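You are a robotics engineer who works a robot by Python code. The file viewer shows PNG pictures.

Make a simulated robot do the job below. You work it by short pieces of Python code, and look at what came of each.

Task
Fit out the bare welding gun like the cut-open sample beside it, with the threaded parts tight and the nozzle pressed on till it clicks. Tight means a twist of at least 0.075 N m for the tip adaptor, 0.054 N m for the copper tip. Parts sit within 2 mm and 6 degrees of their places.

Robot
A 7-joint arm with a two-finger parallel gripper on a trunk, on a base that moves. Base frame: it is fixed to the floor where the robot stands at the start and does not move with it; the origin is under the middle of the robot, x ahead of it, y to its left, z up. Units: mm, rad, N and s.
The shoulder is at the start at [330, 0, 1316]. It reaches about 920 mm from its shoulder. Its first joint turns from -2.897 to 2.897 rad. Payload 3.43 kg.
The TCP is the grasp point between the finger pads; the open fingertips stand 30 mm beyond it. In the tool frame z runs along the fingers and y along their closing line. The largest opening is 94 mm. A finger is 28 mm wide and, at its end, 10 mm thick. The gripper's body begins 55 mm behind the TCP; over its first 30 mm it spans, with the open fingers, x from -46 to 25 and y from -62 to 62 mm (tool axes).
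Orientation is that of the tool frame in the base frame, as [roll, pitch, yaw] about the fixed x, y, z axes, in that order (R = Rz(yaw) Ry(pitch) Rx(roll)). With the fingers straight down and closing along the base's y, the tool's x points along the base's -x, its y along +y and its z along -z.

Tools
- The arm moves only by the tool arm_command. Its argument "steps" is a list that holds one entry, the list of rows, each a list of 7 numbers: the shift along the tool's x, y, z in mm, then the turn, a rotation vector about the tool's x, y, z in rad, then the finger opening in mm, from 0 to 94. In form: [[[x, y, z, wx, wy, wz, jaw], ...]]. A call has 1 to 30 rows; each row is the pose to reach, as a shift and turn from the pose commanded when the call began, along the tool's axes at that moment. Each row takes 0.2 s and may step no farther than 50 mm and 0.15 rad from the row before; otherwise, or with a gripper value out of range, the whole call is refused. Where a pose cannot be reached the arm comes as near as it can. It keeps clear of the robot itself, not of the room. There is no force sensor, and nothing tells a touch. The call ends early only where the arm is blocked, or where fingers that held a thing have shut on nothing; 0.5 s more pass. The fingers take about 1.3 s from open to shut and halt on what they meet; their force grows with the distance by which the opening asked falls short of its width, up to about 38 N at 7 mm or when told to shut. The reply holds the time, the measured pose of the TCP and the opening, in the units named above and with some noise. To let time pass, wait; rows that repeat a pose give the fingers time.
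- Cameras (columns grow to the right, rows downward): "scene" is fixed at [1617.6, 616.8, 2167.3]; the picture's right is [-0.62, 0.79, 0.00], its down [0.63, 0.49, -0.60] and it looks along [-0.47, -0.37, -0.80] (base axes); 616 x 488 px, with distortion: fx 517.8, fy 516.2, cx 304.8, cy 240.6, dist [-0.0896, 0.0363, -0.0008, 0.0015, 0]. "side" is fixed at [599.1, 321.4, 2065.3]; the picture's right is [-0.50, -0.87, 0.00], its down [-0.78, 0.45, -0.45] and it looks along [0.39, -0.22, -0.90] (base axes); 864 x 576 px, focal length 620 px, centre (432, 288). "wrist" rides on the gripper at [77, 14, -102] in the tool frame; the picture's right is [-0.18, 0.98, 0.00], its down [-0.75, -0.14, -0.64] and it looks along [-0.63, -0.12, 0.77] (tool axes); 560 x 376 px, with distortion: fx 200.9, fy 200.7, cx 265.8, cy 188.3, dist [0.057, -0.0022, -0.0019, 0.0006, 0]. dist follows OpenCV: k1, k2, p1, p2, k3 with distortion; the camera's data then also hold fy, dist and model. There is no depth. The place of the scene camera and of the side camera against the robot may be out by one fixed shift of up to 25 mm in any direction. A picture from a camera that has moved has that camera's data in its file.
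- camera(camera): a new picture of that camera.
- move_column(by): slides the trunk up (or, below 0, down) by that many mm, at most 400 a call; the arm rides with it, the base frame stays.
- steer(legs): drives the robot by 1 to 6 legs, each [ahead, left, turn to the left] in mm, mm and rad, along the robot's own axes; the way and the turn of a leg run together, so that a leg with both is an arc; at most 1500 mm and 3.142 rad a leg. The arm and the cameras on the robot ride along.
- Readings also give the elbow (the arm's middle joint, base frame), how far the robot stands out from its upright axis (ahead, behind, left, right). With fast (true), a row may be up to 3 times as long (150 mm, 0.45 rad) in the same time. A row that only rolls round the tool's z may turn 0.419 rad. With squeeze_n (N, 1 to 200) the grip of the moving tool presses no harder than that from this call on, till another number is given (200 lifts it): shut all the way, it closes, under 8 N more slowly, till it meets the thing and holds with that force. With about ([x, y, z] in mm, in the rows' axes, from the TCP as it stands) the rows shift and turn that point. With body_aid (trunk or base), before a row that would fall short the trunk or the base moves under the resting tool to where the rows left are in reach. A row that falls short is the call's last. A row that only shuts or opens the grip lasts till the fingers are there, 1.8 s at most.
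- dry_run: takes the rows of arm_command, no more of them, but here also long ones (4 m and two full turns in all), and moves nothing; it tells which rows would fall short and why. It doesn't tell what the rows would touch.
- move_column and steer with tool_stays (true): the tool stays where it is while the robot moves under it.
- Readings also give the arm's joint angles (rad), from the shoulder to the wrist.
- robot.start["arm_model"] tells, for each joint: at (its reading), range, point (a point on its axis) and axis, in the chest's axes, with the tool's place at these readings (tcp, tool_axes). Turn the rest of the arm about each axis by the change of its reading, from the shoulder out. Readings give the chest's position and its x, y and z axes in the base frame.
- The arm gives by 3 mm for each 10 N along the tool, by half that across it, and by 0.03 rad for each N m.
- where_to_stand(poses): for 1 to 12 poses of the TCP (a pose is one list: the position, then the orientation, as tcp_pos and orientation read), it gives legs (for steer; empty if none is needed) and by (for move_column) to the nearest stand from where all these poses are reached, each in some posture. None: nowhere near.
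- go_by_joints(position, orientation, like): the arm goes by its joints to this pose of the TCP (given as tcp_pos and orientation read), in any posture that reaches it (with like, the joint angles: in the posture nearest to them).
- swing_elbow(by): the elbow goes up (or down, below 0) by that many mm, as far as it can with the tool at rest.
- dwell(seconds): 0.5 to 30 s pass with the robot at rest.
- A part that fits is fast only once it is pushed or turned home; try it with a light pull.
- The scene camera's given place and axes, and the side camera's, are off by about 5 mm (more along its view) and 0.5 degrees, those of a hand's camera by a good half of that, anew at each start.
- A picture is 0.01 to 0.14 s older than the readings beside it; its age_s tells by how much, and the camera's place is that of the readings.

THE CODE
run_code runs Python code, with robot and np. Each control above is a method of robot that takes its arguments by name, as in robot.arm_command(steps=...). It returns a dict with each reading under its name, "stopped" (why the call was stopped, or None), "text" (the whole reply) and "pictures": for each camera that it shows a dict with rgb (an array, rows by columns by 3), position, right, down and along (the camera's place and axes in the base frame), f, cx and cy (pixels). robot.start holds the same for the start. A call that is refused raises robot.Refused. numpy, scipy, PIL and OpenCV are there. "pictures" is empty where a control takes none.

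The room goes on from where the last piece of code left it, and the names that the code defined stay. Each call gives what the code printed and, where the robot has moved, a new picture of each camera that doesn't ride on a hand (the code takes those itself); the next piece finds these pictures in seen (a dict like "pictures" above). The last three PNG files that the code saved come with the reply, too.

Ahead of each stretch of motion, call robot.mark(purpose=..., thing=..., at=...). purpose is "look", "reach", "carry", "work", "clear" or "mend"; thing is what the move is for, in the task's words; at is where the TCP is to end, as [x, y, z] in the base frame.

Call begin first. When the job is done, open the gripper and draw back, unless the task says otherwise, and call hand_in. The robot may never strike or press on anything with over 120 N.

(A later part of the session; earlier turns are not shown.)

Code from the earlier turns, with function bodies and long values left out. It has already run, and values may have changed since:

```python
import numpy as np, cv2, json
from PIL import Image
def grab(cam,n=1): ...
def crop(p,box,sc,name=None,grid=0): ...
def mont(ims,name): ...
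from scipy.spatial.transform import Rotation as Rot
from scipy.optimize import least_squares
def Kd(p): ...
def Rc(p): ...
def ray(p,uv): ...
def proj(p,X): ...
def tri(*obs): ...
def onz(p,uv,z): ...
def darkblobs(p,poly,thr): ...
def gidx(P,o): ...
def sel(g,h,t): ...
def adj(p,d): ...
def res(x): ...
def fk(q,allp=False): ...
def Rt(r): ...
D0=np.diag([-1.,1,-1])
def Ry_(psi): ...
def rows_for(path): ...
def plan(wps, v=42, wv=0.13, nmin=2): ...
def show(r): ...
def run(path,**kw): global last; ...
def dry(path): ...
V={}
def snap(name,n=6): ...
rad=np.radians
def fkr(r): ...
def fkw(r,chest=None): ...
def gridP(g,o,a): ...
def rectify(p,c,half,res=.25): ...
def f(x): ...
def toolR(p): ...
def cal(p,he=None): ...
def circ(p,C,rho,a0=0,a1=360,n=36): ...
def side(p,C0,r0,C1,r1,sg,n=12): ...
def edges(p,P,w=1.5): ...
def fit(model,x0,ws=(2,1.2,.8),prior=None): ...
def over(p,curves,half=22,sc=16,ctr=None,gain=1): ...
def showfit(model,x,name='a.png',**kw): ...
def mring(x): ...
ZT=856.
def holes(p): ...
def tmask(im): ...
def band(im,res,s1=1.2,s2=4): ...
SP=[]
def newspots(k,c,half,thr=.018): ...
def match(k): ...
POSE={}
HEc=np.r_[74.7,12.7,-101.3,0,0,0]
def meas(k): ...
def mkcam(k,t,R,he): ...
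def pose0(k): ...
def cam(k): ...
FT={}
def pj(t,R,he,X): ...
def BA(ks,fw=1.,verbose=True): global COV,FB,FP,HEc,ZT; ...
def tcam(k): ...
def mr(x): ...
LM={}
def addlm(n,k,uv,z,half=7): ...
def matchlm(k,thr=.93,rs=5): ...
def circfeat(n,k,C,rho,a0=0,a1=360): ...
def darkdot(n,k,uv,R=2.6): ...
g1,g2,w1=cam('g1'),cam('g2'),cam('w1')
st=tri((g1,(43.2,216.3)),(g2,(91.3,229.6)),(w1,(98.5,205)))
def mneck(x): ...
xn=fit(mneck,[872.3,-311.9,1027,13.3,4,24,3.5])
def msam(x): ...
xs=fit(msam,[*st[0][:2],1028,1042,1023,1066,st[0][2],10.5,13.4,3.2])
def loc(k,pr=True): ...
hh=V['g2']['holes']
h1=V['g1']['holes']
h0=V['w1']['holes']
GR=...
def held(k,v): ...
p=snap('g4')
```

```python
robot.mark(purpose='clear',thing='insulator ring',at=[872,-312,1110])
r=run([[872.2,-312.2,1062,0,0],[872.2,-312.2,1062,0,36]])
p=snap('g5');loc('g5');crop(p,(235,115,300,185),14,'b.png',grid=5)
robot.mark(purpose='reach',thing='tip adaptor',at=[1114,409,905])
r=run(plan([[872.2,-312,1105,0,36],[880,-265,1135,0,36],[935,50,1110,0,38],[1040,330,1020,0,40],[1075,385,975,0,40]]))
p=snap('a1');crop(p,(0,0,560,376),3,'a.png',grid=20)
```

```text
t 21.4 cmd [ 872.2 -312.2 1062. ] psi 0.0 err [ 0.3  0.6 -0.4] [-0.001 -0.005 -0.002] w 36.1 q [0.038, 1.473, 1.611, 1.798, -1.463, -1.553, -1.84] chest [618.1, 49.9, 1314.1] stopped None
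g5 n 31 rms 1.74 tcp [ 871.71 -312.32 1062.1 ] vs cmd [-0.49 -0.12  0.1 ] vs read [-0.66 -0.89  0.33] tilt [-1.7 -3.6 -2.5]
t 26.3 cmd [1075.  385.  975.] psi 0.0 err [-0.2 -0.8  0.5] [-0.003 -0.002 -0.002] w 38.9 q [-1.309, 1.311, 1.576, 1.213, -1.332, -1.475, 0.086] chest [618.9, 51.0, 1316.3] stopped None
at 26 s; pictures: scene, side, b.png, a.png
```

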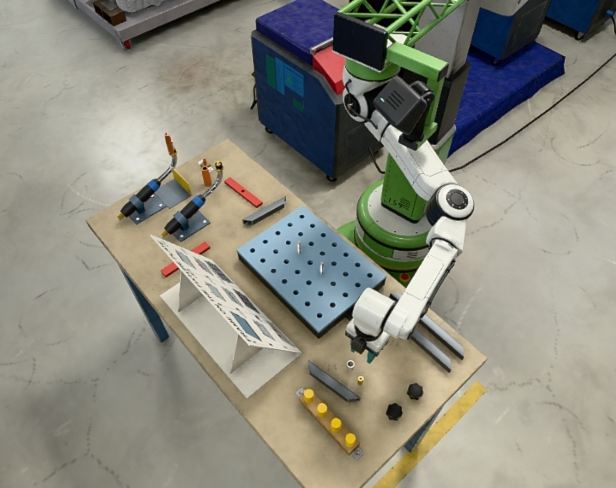

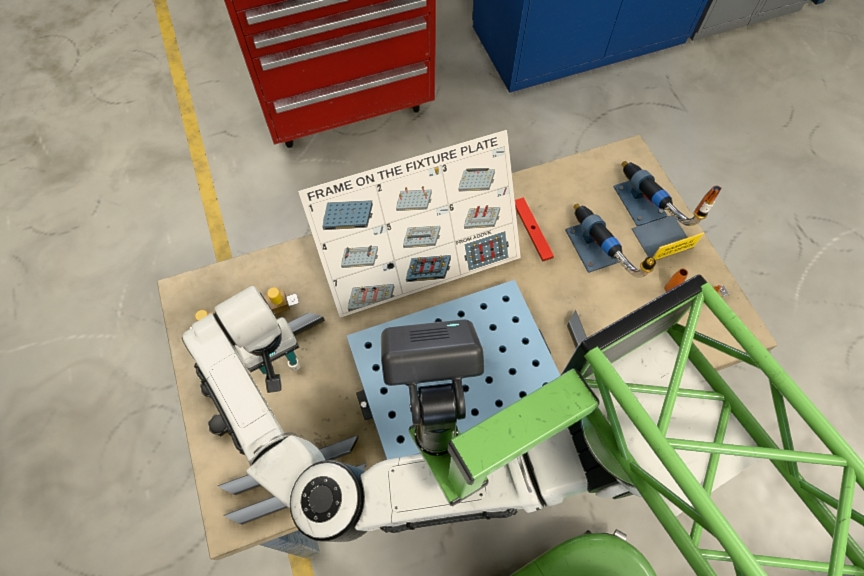

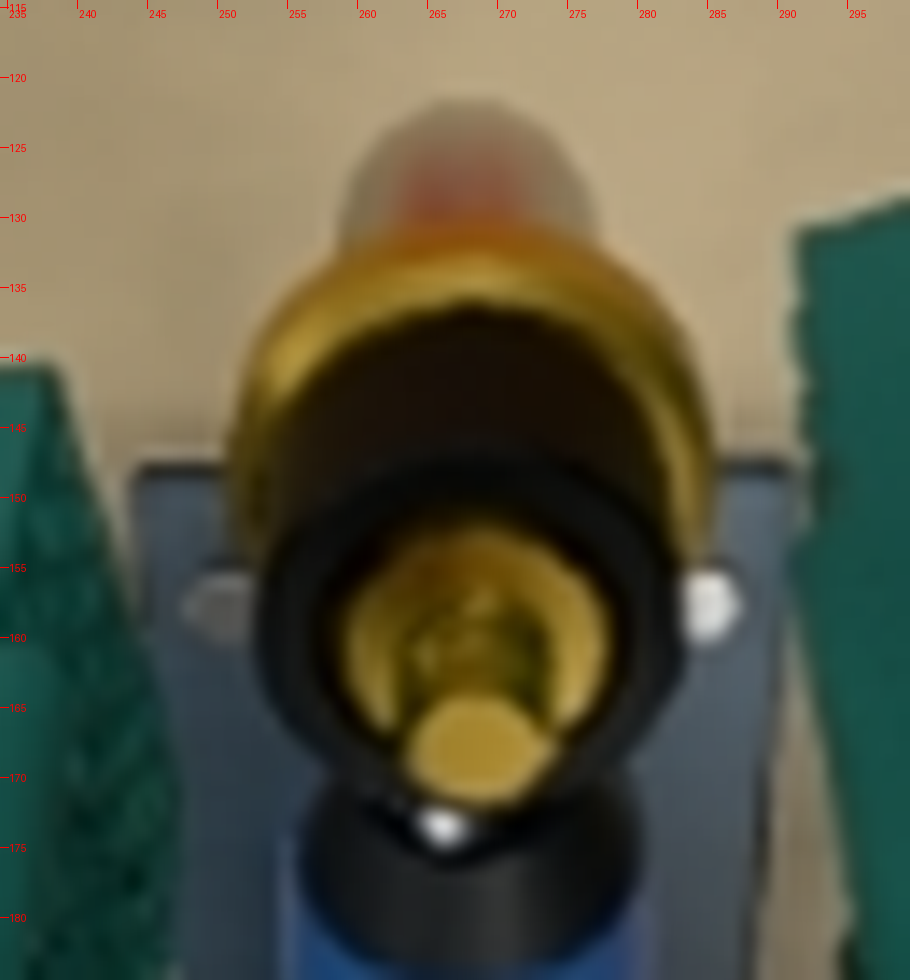

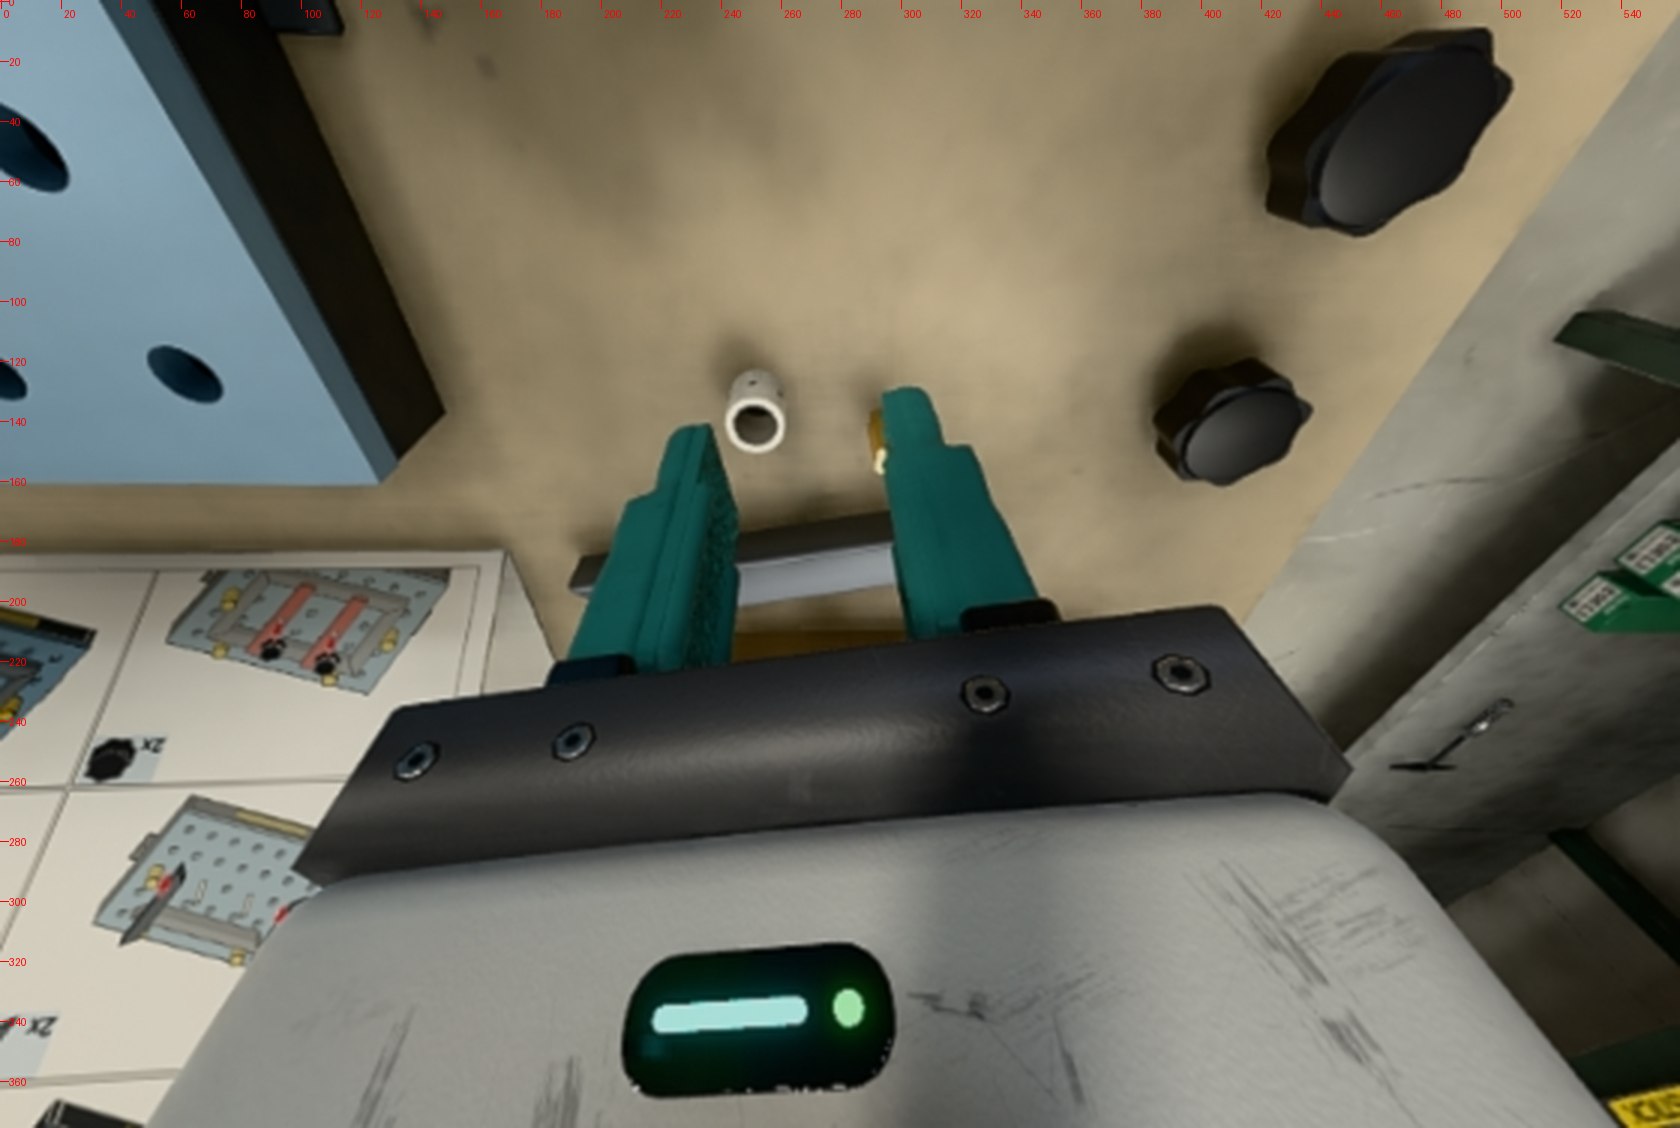

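```python
r=run(plan([[1113.5,410,945,rad(8),32]],v=30))
p=snap('a2');crop(p,(0,0,560,376),2,'a.png',grid=20);crop(p,(245,110,290,155),20,'b.png',grid=5)
Image.fromarray(rectify(cam('a2'),np.array([1114,409.5,888]),16,.04)[0]).save('c.png')
```

```text
t 27.6 cmd [1113.5  410.   945. ] psi 8.0 err [0.3 0.3 0.3] [-0.003  0.006  0.001] w 31.8 q [-1.162, 1.274, 1.532, 0.908, -1.316, -1.424, 0.099] chest [618.9, 51.0, 1316.3] stopped None
at 28 s; pictures: scene, side, a.png, b.png, c.png
```

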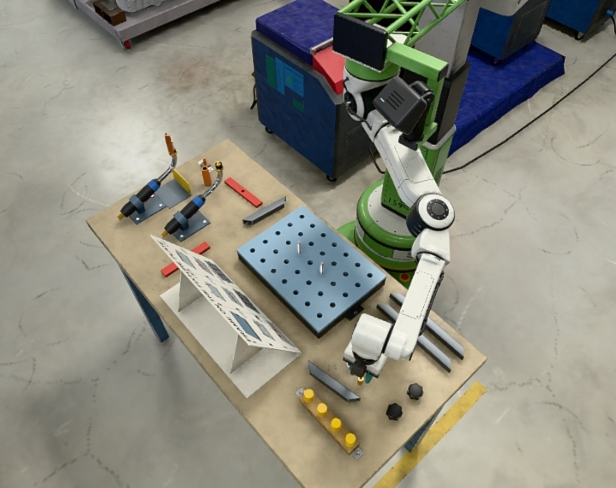

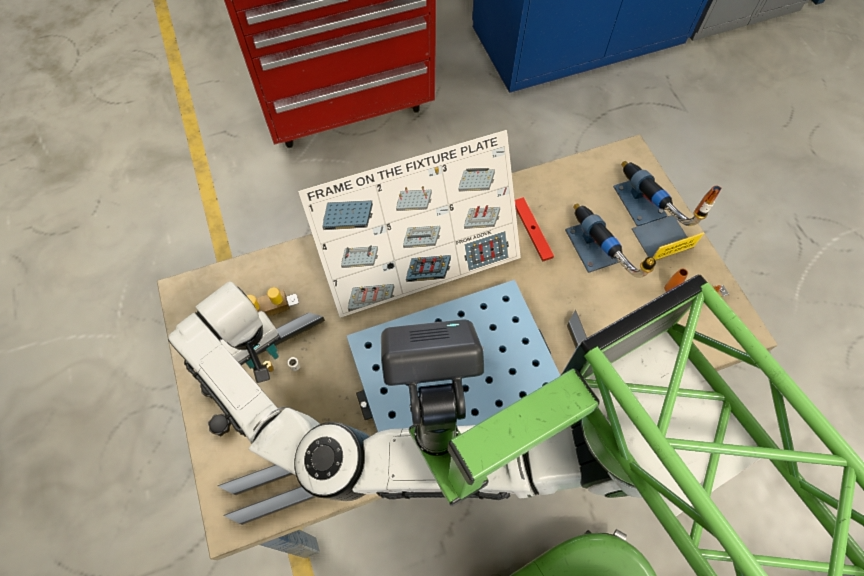

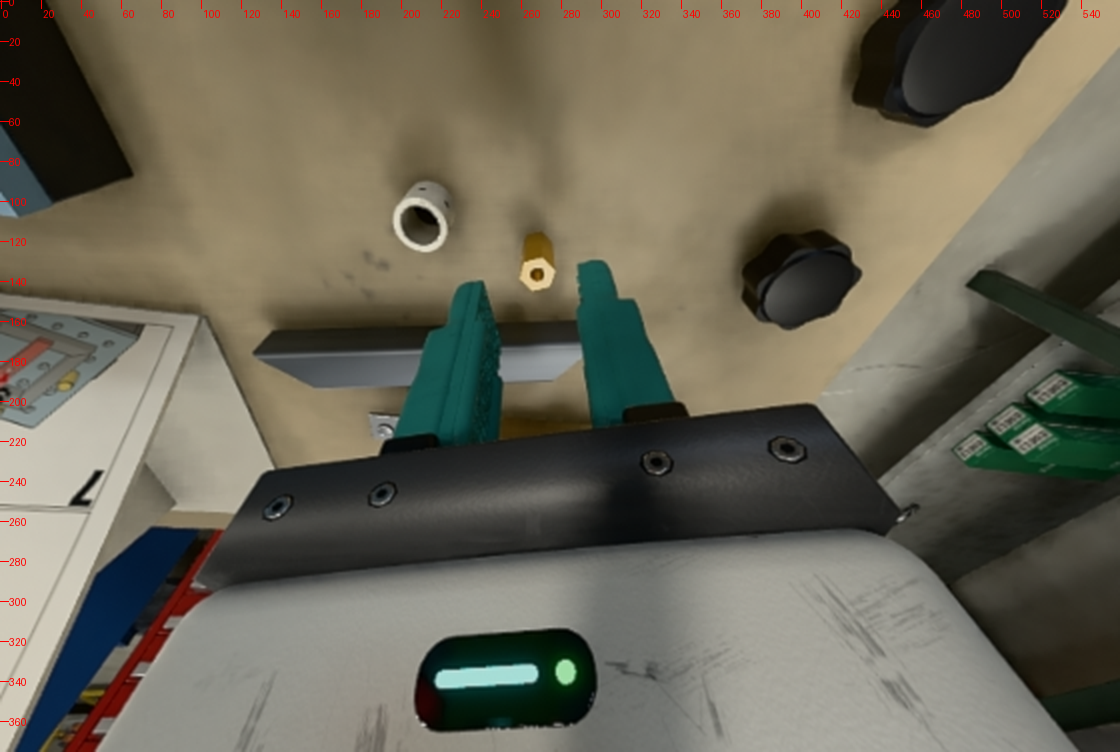

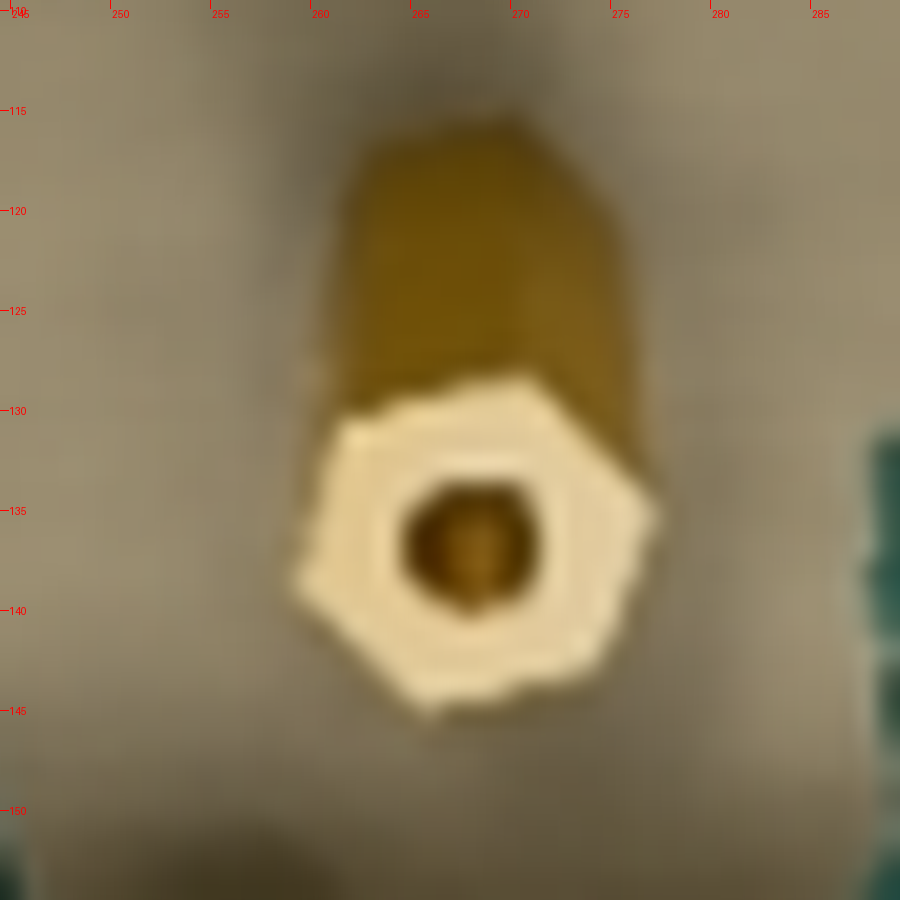

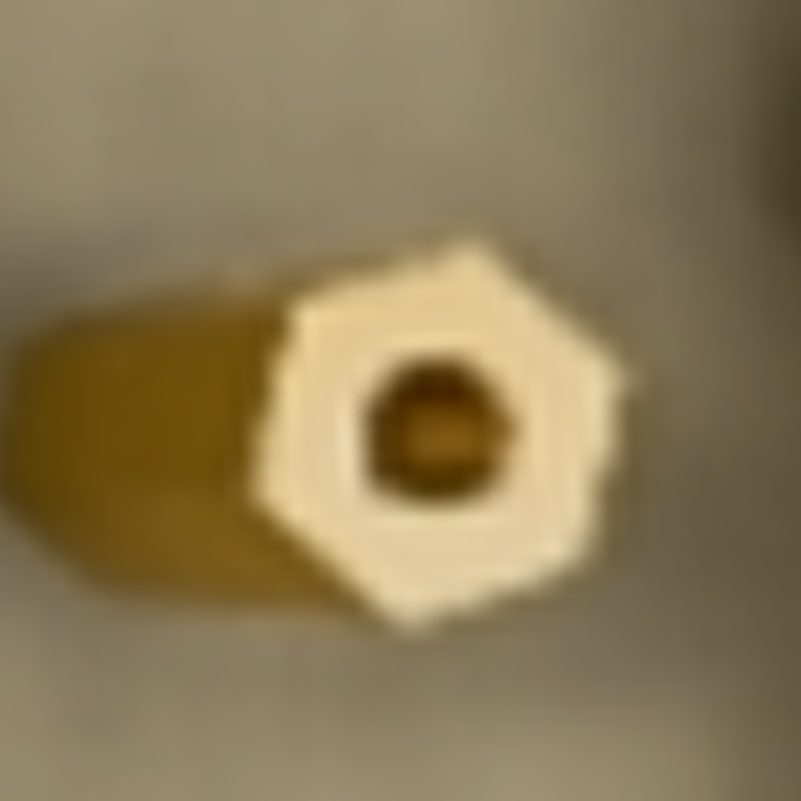

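```python
def hexe(C,af,a,i,n=7,m=.38):
    an=a+i*np.pi/3;u=np.array([np.cos(an),np.sin(an),0]);v=np.array([-u[1],u[0],0])
    return np.array(C)+u*af/2+np.linspace(-m,m,n)[:,None]*v*af/np.sqrt(3)
FT['diff']={}
for k in('r1','a1','a2'): print(circfeat('diff',k,[1095.5,363,882],7.7))
newspots('a2',(1100,400),150,.012)
for k in('a1','a2','r1','r2'): match(k);V[k]['holes']=holes(cam(k))
FT['pc']={'a1':np.array([148.7,137.2]),'a2':np.array([66.3,87.3]),'r2':np.array([149.3,229.7])};FT.pop('pc')
for k,c in(('g2',1051),('g4',1051),('g5',1051)): print(circfeat('stud',k,[872.4,-312,1050.5],3.0))
FT['stud']['g1']=np.array([208.9,125.2]);FT['stud']['g2']=np.array([266,132.4])
import time;t0=time.time();BA(list(V));print(time.time()-t0)
p=cam('a2')
def mad(x):
    C=np.r_[x[:2],ZT+x[2]];B=np.r_[x[:2],ZT]
    return [(p,hexe(C,x[3],x[4],i)) for i in range(6)]+[(p,circ(p,C,x[5],n=20))]+[(p,hexe(B,x[3],x[4],i)) for i in(2,3)]
xa=fit(mad,[1115.6,410.9,30,13.6,rad(11.5),3]);print(np.degrees(xa[4]));showfit(mad,xa)
```

```text
[1095.052  363.37     7.477]
[1095.565  364.104    7.642]
[1095.811  364.436    7.775]
[ 872.44  -312.318    3.636]
[ 873.005 -312.003    3.086]
[ 872.921 -312.106    3.151]
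rms 0.97 HE [  74.835   12.524 -101.044] [-0.036 -3.078 -0.118] sd [0.603 0.192 1.039] grid [792.211 -43.991 908.254  -0.173] ZT 858.5 1.08 FB [ 0.262  0.484 -0.274] [ 0.882 13.867]
w1 42 [ 804.56 -184.85 1240.85] [[-0.2, -0.8, -0.7], [-0.4, -0.5, -0.1], [-0.9, -1.6, 0.4]] vs cmd [0.2 0.4 0.4]
r1 24 [ 969.6   370.16 1001.42] [[-0.9, -0.2, 0.5], [0.3, -0.1, 0.9], [-0.3, -1.7, 0.1]] vs cmd [1.6 0.2 1.4]
w0 0 [ 517.22 -234.98 1240.98] [[-0.0, 0.6, -0.3], [-0.3, -0.1, -0.1], [0.0, -1.0, 0.7]] vs cmd 
r2 13 [981.76 412.15 919.48] [[0.2, -0.3, 0.2], [-0.7, -0.0, -0.8], [-0.9, -1.3, 0.2]] vs cmd [ 1.3 -0.2 -0.5]
r3 9 [980.83 411.64 893.91] [[0.6, -0.0, 0.9], [0.4, 0.7, -0.3], [-0.4, -1.4, -0.4]] vs cmd [ 1.4 -0.1  1.4]
g1 51 [ 878.37 -255.24 1140.52] [[-0.2, -0.7, 1.2], [0.1, 1.0, 0.5], [-0.5, 0.7, 0.6]] vs cmd [ 0.4 -0.2  0.5]
g2 45 [ 869.33 -309.91 1122.9 ] [[0.1, -0.6, -0.4], [-0.2, -0.4, -1.0], [-0.8, 0.3, 0.6]] vs cmd [-0.7  0.6 -0.1]
g3 36 [ 872.43 -311.12 1082.52] [[0.1, 0.1, -0.1], [0.0, 0.2, -0.1], [-0.7, -0.0, -0.6]] vs cmd [-0.1  0.7 -0.5]
g4 38 [ 872.56 -311.38 1063.47] [[0.5, 0.6, 0.6], [-0.1, -0.7, -0.6], [0.1, -0.4, 0.4]] vs cmd [0.3 0.7 0.2]
g5 33 [ 871.89 -312.01 1062.  ] [[0.6, 0.4, -0.4], [0.3, 0.6, 0.1], [0.0, -0.2, -0.1]] vs cmd [-0.3  0.2 -0. ]
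a1 8 [1075.37  384.82  975.39] [[-0.6, -0.6, 0.1], [0.1, -0.4, -0.3], [1.0, 0.6, 0.8]] vs cmd [ 0.4 -0.2  0.4]
a2 8 [1114.53  409.8   945.3 ] [[-0.7, 0.5, -0.0], [0.9, 0.9, 0.5], [0.9, -0.2, 0.3]] vs cmd [ 1.  -0.2  0.3]
ring [980.1  411.67 872.22]
red1 [ 782.03 -376.88  866.24]
red2 [ 808.28 -379.68  865.94]
red3 [ 825.64 -211.21  867.36]
tp1 [ 772.63 -524.49  857.71]
tp2 [ 809.17 -458.55  858.72]
tp3 [ 784.68 -457.34  849.61]
sp1 [1008.69 -442.37  861.05]
sg1 [ 910.89 -552.68  898.13]
sg2 [ 924.61 -429.45  915.92]
tab [ 911.75 -116.82  858.98]
red4 [1044.18 -217.04  865.84]
bd [1075.21 -178.37  859.88]
gp1 [ 965.59 -287.99  865.92]
sh [ 906.1  -475.22 1054.25]
noz [ 846.98 -422.7   934.88]
diff [1095.03  363.83  882.32]
stud [ 872.08 -311.59 1051.92]
3.470301628112793
fit [1114.87  410.16   29.46   13.51    0.2     2.96] rms 0.114 76
11.433694979305095
at 28 s; pictures: a.png
```

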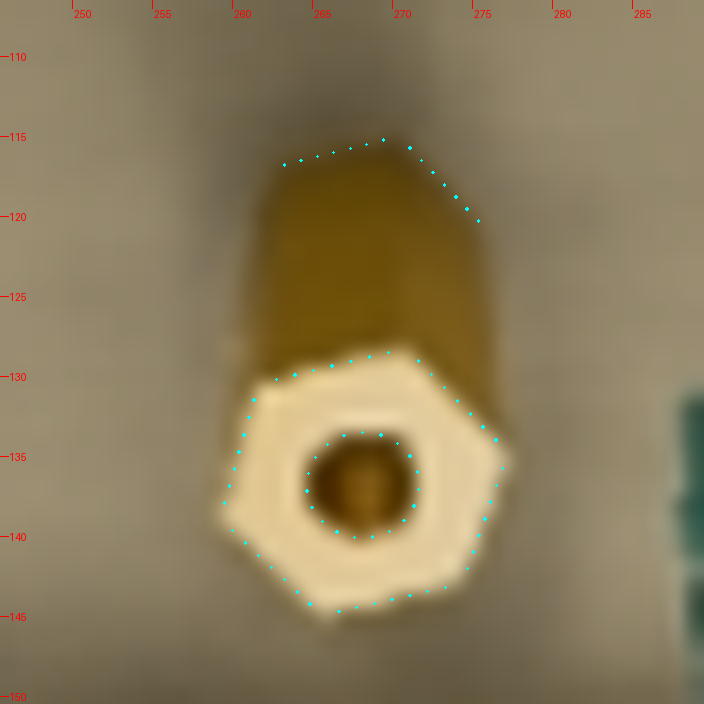

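```python
ps=rad(41.4)
pa=plan([[1114.0,410.3,924,rad(36),30],[1114.0,410.3,902,ps,30]],v=16)
r=run(np.vstack([pa,[1114.0,410.3,902,ps,0]]),squeeze_n=20)
p=snap('a3');loc('a3');crop(p,(240,120,300,185),14,'b.png',grid=5)
```

```text
t 30.9 cmd [1114.   410.3  902. ] psi 41.4 err [ 1.   0.1 -0.5] [-0.     0.003  0.   ] w 13.3 q [-1.127, 1.21, 1.524, 0.815, -1.272, -1.361, -0.435] chest [619.0, 51.0, 1316.1] stopped None
a3 n 8 rms 2.33 tcp [1114.9   410.73  902.05] vs cmd [0.9  0.43 0.05] vs read [-0.94 -0.36  0.06] tilt [-0.2  3.3  0.7]
at 31 s; pictures: scene, side, b.png
```

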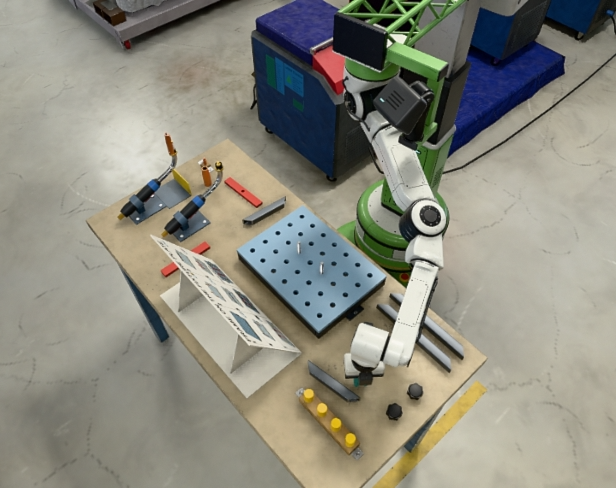

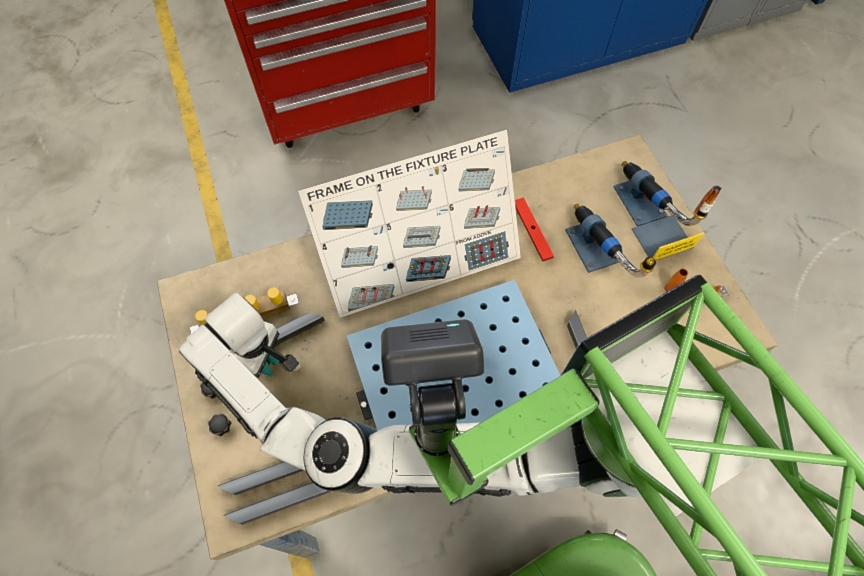

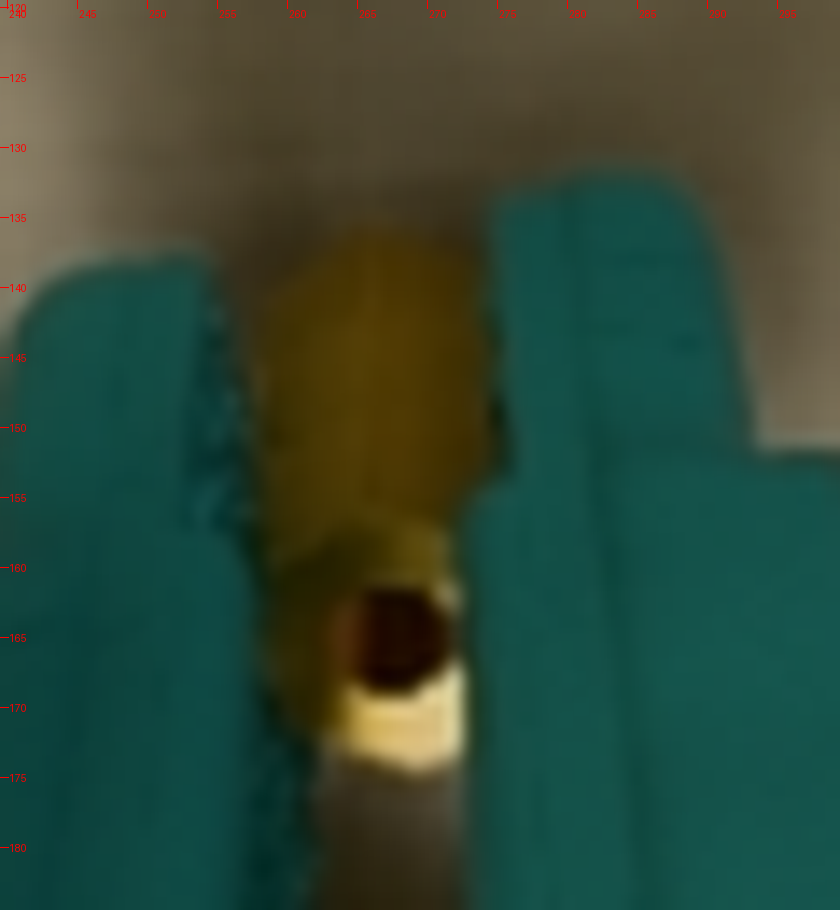

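```python
print(onz(tcam('a3'),(266.8,165.2),-14.1))
for n in('tp3','sg1'): LM.pop(n);FT.pop(n);FP.pop(n)
robot.mark(purpose='carry',thing='tip adaptor',at=[872.3,-311.8,1090])
ps=rad(55)
pa=plan([[1112,409,945,rad(41.4),0],[1040,330,1030,rad(44),0],[935,50,1125,rad(50),0],[876,-275,1132,ps,0],[872.4,-312.2,1108,ps,0]]);print(len(pa));dry(pa)
r=run(pa)
p=snap('g6');loc('g6');crop(p,(0,0,560,376),2,'a.png',grid=20);crop(p,(240,105,300,185),14,'b.png',grid=5)
```

```text
[  0.213  -0.722 -14.1  ]
23
every row is in reach
t 35.9 cmd [ 872.4 -312.2 1108. ] psi 55.0 err [-0.3  0.   1.1] [0.007 0.001 0.002] w 13.3 q [0.045, 1.499, 1.513, 1.798, -1.515, -1.649, -2.801] chest [619.0, 50.7, 1316.0] stopped None
g6 n 16 rms 3.08 tcp [ 872.45 -312.81 1108.36] vs cmd [ 0.05 -0.61  0.36] vs read [-0.35 -0.84  0.02] tilt [ 5.5  0.1 -0.6]
at 36 s; pictures: scene, side, a.png, b.png
```

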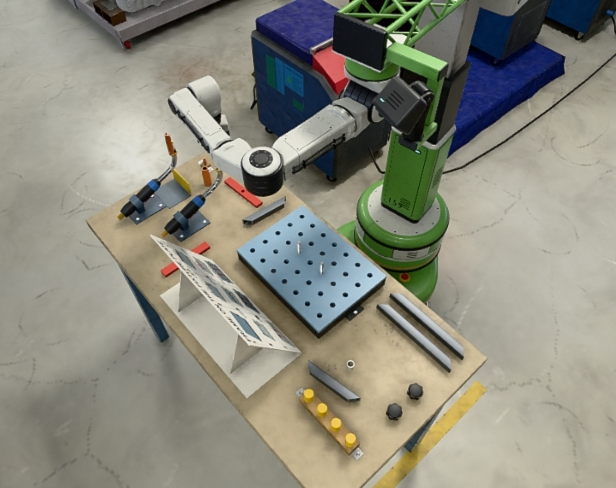

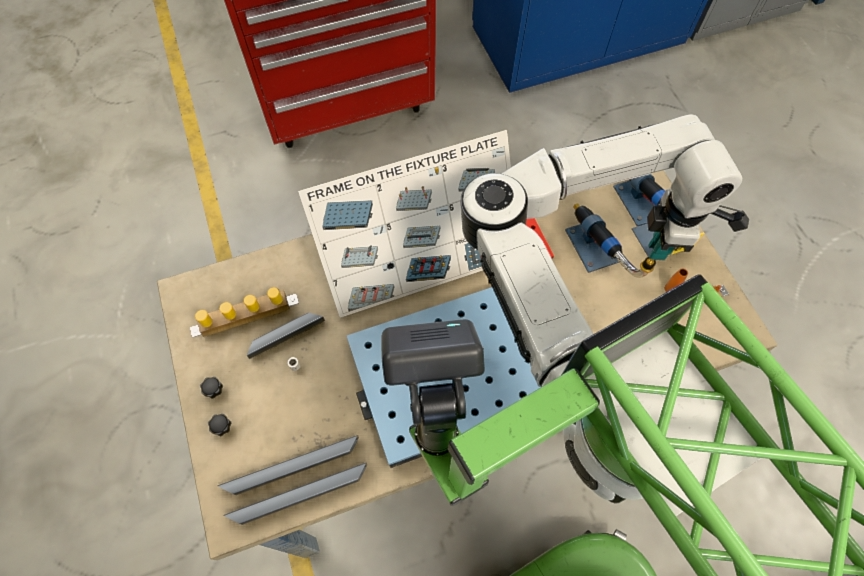

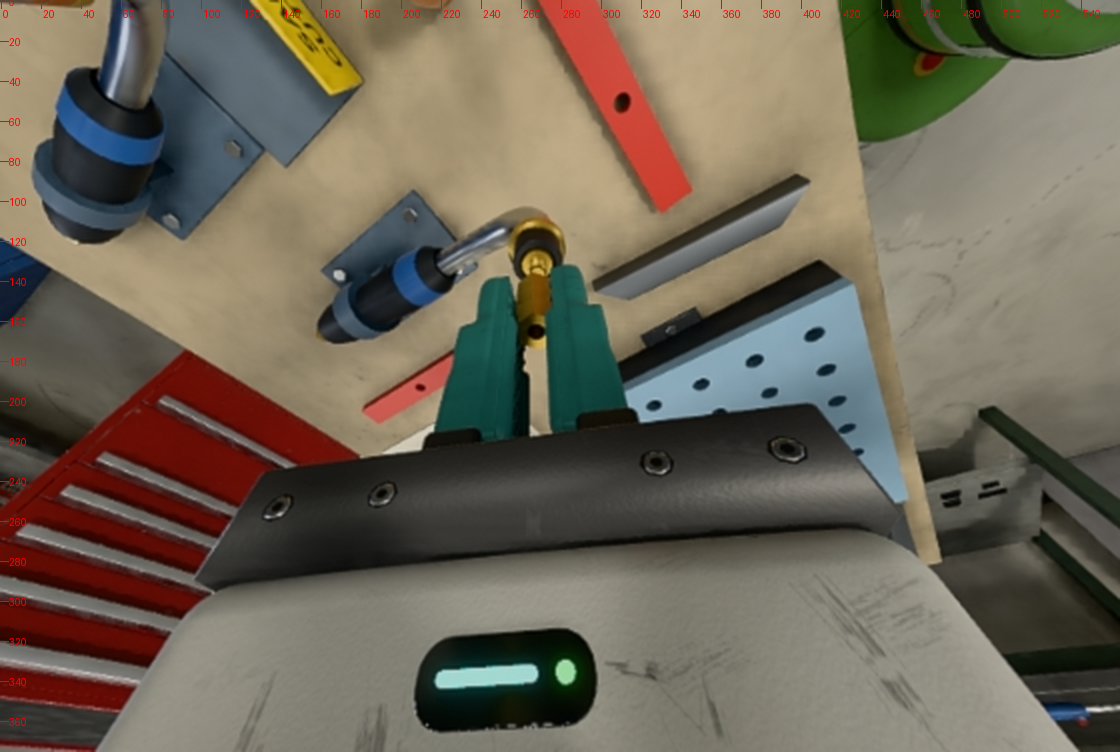

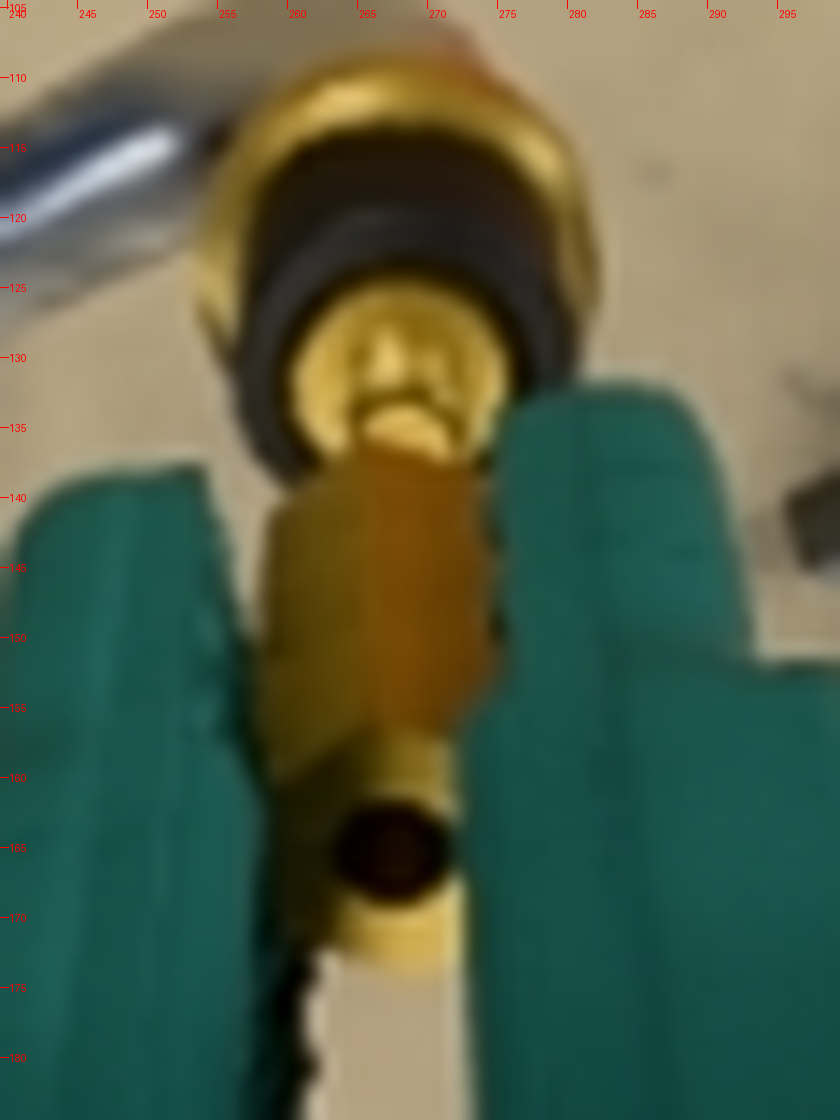

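```python
FT['boss']={}
for k in('g4','g5','g6'): print(circfeat('boss',k,[872.2,-311.7,1042],6.8,-115,115))
print(circfeat('stud','g6',[872.1,-311.6,1052],3.1,-90,90));FT['stud'].pop('g6')
addlm('redh','g2',(269.3,20.3),866,6);FT['redh']={};LM.pop('redh')
for k in('w1','g1','g2','g3','g4','g5','g6'): print(circfeat('redh',k,onz(cam('g2'),(269.3,20.3),866.5),5.5))
FT['sc']={}
BA(list(V),fw=.5)
p=tcam('g6')
def mah(x):
    C=np.r_[x[:2],-14.1];B=np.r_[x[3:5],-43.6]
    return [(p,circ(p,C,x[2],-60,230,n=24))]+[(p,hexe(B,13.5,rad(30),i)) for i in(2,3)]+[(p,hexe(C,13.5,rad(30),i)) for i in(2,3)]
xh=fit(mah,[.2,-.6,3,.2,-.6]);showfit(mah,xh,half=28)
print(held('g6',[*xh[3:5],-43.6]),held('g6',[*xh[:2],-14.1]),onz(cam('g6'),FT['boss']['g6'],FP['boss'][2]))
```

```text
[ 872.678 -311.673    6.555]
[ 872.556 -311.615    6.515]
[ 872.286 -311.622    6.574]
[ 872.291 -311.962    3.127]
[ 804.363 -295.243    5.232]
[ 803.987 -294.59     5.583]
[ 804.145 -294.237    5.652]
[ 803.995 -294.186    5.577]
[ 804.116 -294.117    5.724]
[ 804.144 -294.151    5.665]
[ 803.36  -293.576    5.619]
rms 1.13 HE [  75.294   12.9   -101.763] [-0.308 -3.062  0.106] sd [0.387 0.264 0.858] grid [791.746 -43.606 908.964  -0.173] ZT 859.25 0.89 FB [ 0.106  0.273 -0.229] [ 0.894 13.984]
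w1 43 [ 804.52 -184.89 1240.81] [[-0.1, -0.7, -0.7], [-0.4, -0.5, -0.1], [-0.9, -1.5, 0.5]] vs cmd [0.1 0.3 0.4]
r1 24 [ 969.65  370.13 1001.43] [[-0.9, -0.1, 0.5], [0.2, -0.1, 0.9], [-0.4, -1.7, 0.1]] vs cmd [1.6 0.1 1.4]
w0 0 [ 517.17 -235.04 1240.99] [[0.0, 0.6, -0.3], [-0.2, -0.0, -0.1], [0.1, -0.9, 0.7]] vs cmd 
r2 13 [981.82 412.12 919.51] [[0.2, -0.2, 0.2], [-0.7, -0.0, -0.9], [-1.0, -1.3, 0.2]] vs cmd [ 1.3 -0.3 -0.5]
r3 9 [980.89 411.61 893.96] [[0.5, -0.0, 0.8], [0.3, 0.8, -0.4], [-0.5, -1.4, -0.4]] vs cmd [ 1.5 -0.1  1.5]
g1 54 [ 878.34 -255.27 1140.48] [[-0.1, -0.6, 1.2], [0.2, 1.0, 0.6], [-0.5, 0.7, 0.6]] vs cmd [ 0.3 -0.3  0.5]
g2 44 [ 869.27 -309.95 1122.87] [[0.1, -0.5, -0.4], [-0.1, -0.3, -0.9], [-0.8, 0.3, 0.6]] vs cmd [-0.7  0.5 -0.1]
g3 35 [ 872.39 -311.17 1082.49] [[0.1, 0.2, -0.1], [0.1, 0.3, -0.1], [-0.7, 0.0, -0.5]] vs cmd [-0.1  0.6 -0.5]
g4 40 [ 872.48 -311.4  1063.43] [[0.6, 0.6, 0.7], [-0.1, -0.6, -0.5], [0.1, -0.4, 0.5]] vs cmd [0.2 0.7 0.1]
g5 35 [ 871.85 -312.06 1061.96] [[0.6, 0.5, -0.4], [0.4, 0.7, 0.1], [0.1, -0.1, -0.0]] vs cmd [-0.3  0.1 -0. ]
a1 8 [1075.46  384.72  975.41] [[-0.7, -0.5, 0.1], [0.0, -0.3, -0.3], [0.9, 0.7, 0.7]] vs cmd [ 0.5 -0.3  0.4]
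a2 13 [1114.72  409.79  945.4 ] [[-0.9, 0.5, -0.1], [0.7, 0.9, 0.4], [0.7, -0.1, 0.3]] vs cmd [ 1.2 -0.2  0.4]
a3 8 [1115.23  411.09  902.07] [[-0.2, -0.7, -0.6], [0.8, -0.3, 0.7], [1.0, 0.5, -0.1]] vs cmd [1.2 0.8 0.1]
g6 18 [ 872.67 -312.32 1108.45] [[-0.6, 0.1, 0.6], [0.1, -0.1, -0.8], [0.6, 0.6, 0.1]] vs cmd [ 0.3 -0.1  0.5]
ring [979.69 412.03 872.98]
red1 [ 781.51 -376.49  866.88]
red2 [ 807.76 -379.33  866.47]
red3 [ 825.1  -210.87  868.15]
tp1 [ 772.07 -524.29  858.06]
tp2 [ 808.64 -458.21  859.27]
sp1 [1008.21 -441.92  861.9 ]
sg2 [ 924.16 -429.33  916.13]
tab [ 911.15 -116.6   860.01]
red4 [1043.66 -216.7   866.56]
bd [1074.65 -178.05  860.66]
gp1 [ 965.07 -287.61  866.63]
sh [ 905.59 -474.93 1054.87]
noz [ 846.47 -422.38  935.42]
diff [1094.74  364.12  882.92]
stud [ 871.59 -311.24 1052.54]
boss [ 871.91 -311.27 1042.95]
redh [ 803.46 -293.83  870.66]
fit [0.64 0.23 3.11 0.23 0.08] rms 0.158 48
[ 872.754 -311.818 1064.857] [ 872.861 -311.579 1094.359] [ 871.893 -311.28  1042.946]
at 36 s; pictures: a.png
```

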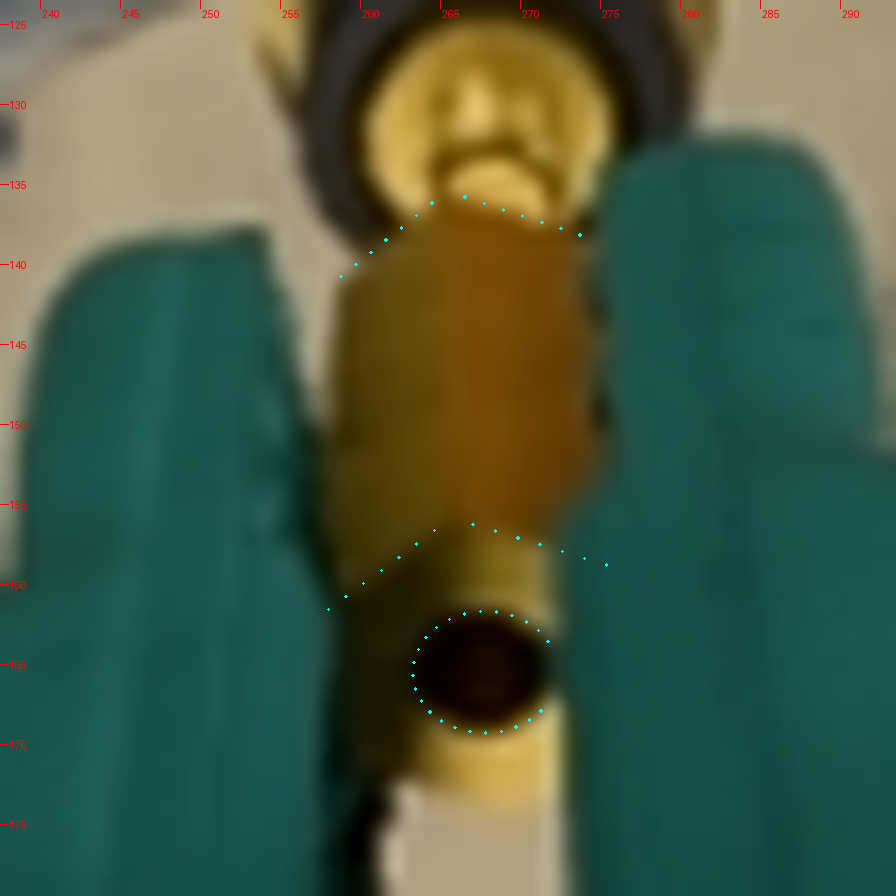

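```python
def refreshGR():
    global GR
    GR=least_squares(lambda x:np.concatenate([(proj(cam(k),gridP(V[k]['holes'][:,:2],x[:3],x[3]))-V[k]['holes'][:,2:]).ravel() for k in('g2','g1','w1','g6')]),GR,x_scale='jac').x
refreshGR()
r=run(plan([[871.7,-311.3,1099,ps,0],[871.7,-311.3,1090.5,ps,0]],v=5))
p=snap('g7');loc('g7');crop(p,(240,110,300,185),14,'b.png',grid=5)
p=tcam('g7');xh=fit(mah,xh)
```

```text
t 37.4 cmd [ 871.7 -311.3 1090.5] psi 55.0 err [1.1 0.  0.8] [ 0.004 -0.002 -0.   ] w 13.3 q [0.04, 1.473, 1.536, 1.803, -1.48, -1.632, -2.801] chest [619.2, 50.7, 1315.9] stopped None
g7 n 16 rms 3.07 tcp [ 872.41 -311.12 1091.13] vs cmd [0.71 0.18 0.63] vs read [-0.39 -0.12 -0.23] tilt [ 4.4 -3.   0.5]
fit [ 0.63  0.24  3.09 -0.01  0.37] rms 0.141 40
at 37 s; pictures: scene, side, b.png
```

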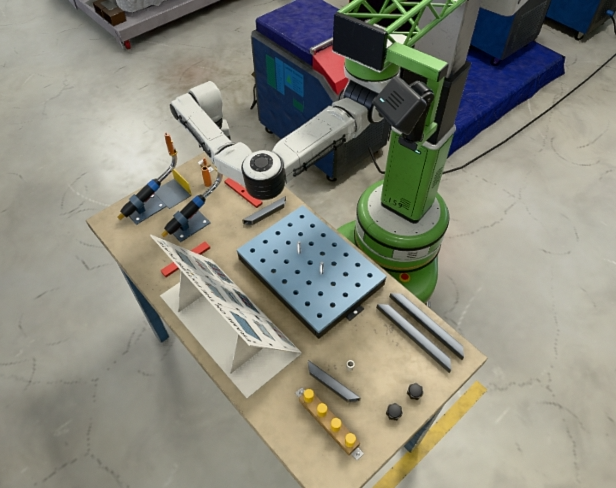

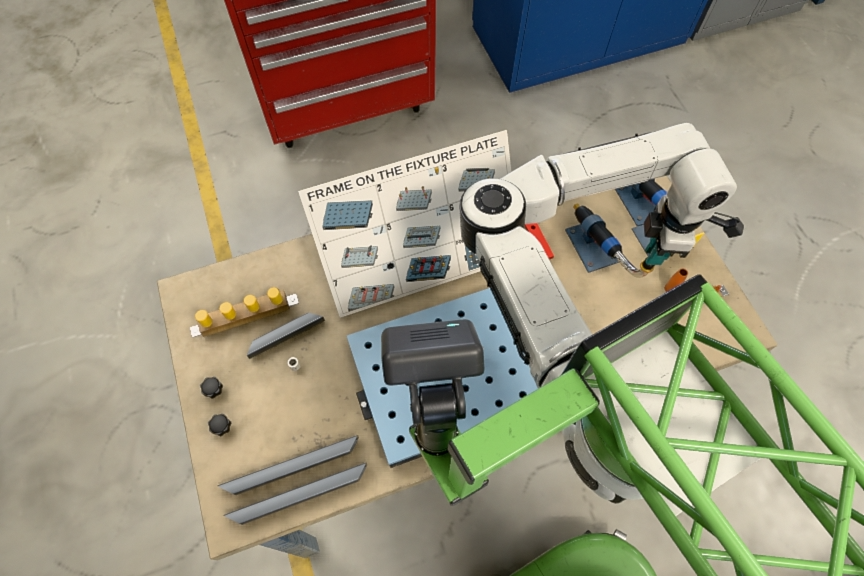

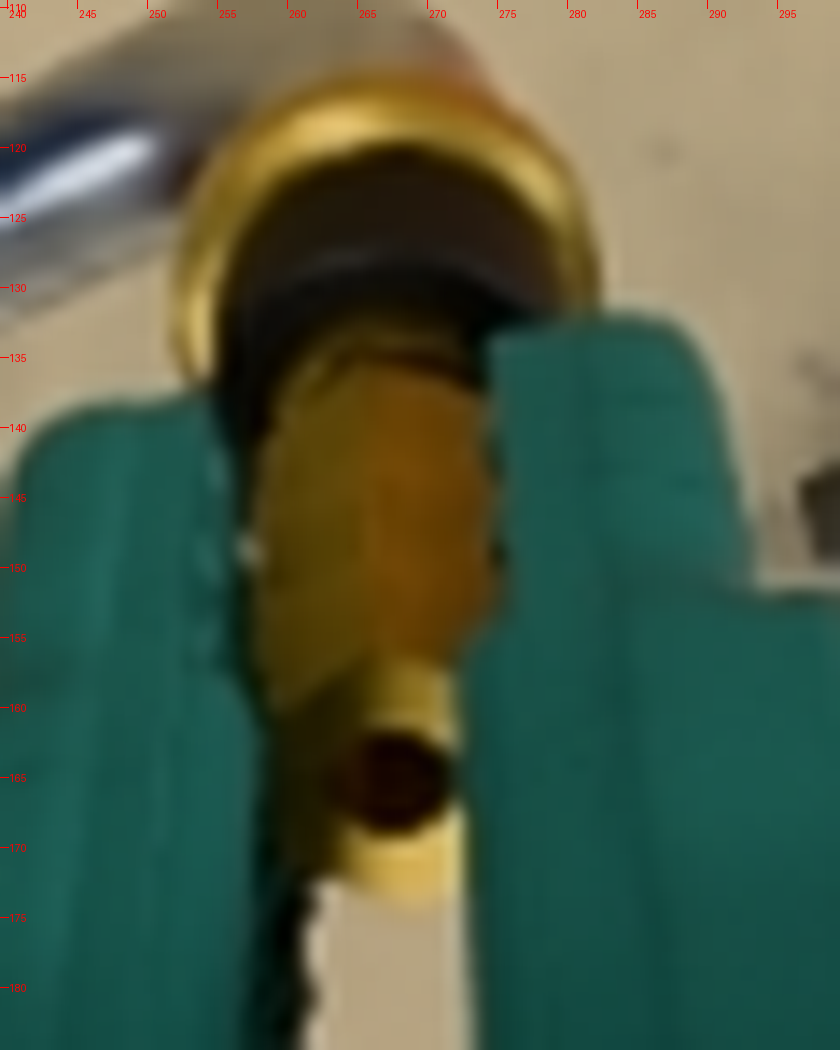

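```python
robot.mark(purpose='work',thing='tip adaptor',at=[871.8,-311.3,1086])
r=run(plan([[871.3,-311.4,1085.3,ps,0]],v=4))
p=snap('g8');loc('g8');crop(p,(240,110,300,185),14,'b.png',grid=5)
p=tcam('g8');xh=fit(mah,xh)
```

```text
t 38.2 cmd [ 871.3 -311.4 1085.3] psi 55.0 err [ 0.1 -0.2  5.6] [ 0.001 -0.002 -0.   ] w 13.4 q [0.04, 1.47, 1.536, 1.803, -1.477, -1.632, -2.8] chest [618.8, 50.9, 1316.2] stopped None
g8 n 15 rms 2.65 tcp [ 872.08 -311.34 1090.27] vs cmd [0.78 0.06 4.97] vs read [-0.23 -0.07 -0.04] tilt [ 2.3 -2.8 -0.9]
fit [ 1.1   0.02  3.11 -0.17 -0.76] rms 0.171 45
at 38 s; pictures: scene, side, b.png
```

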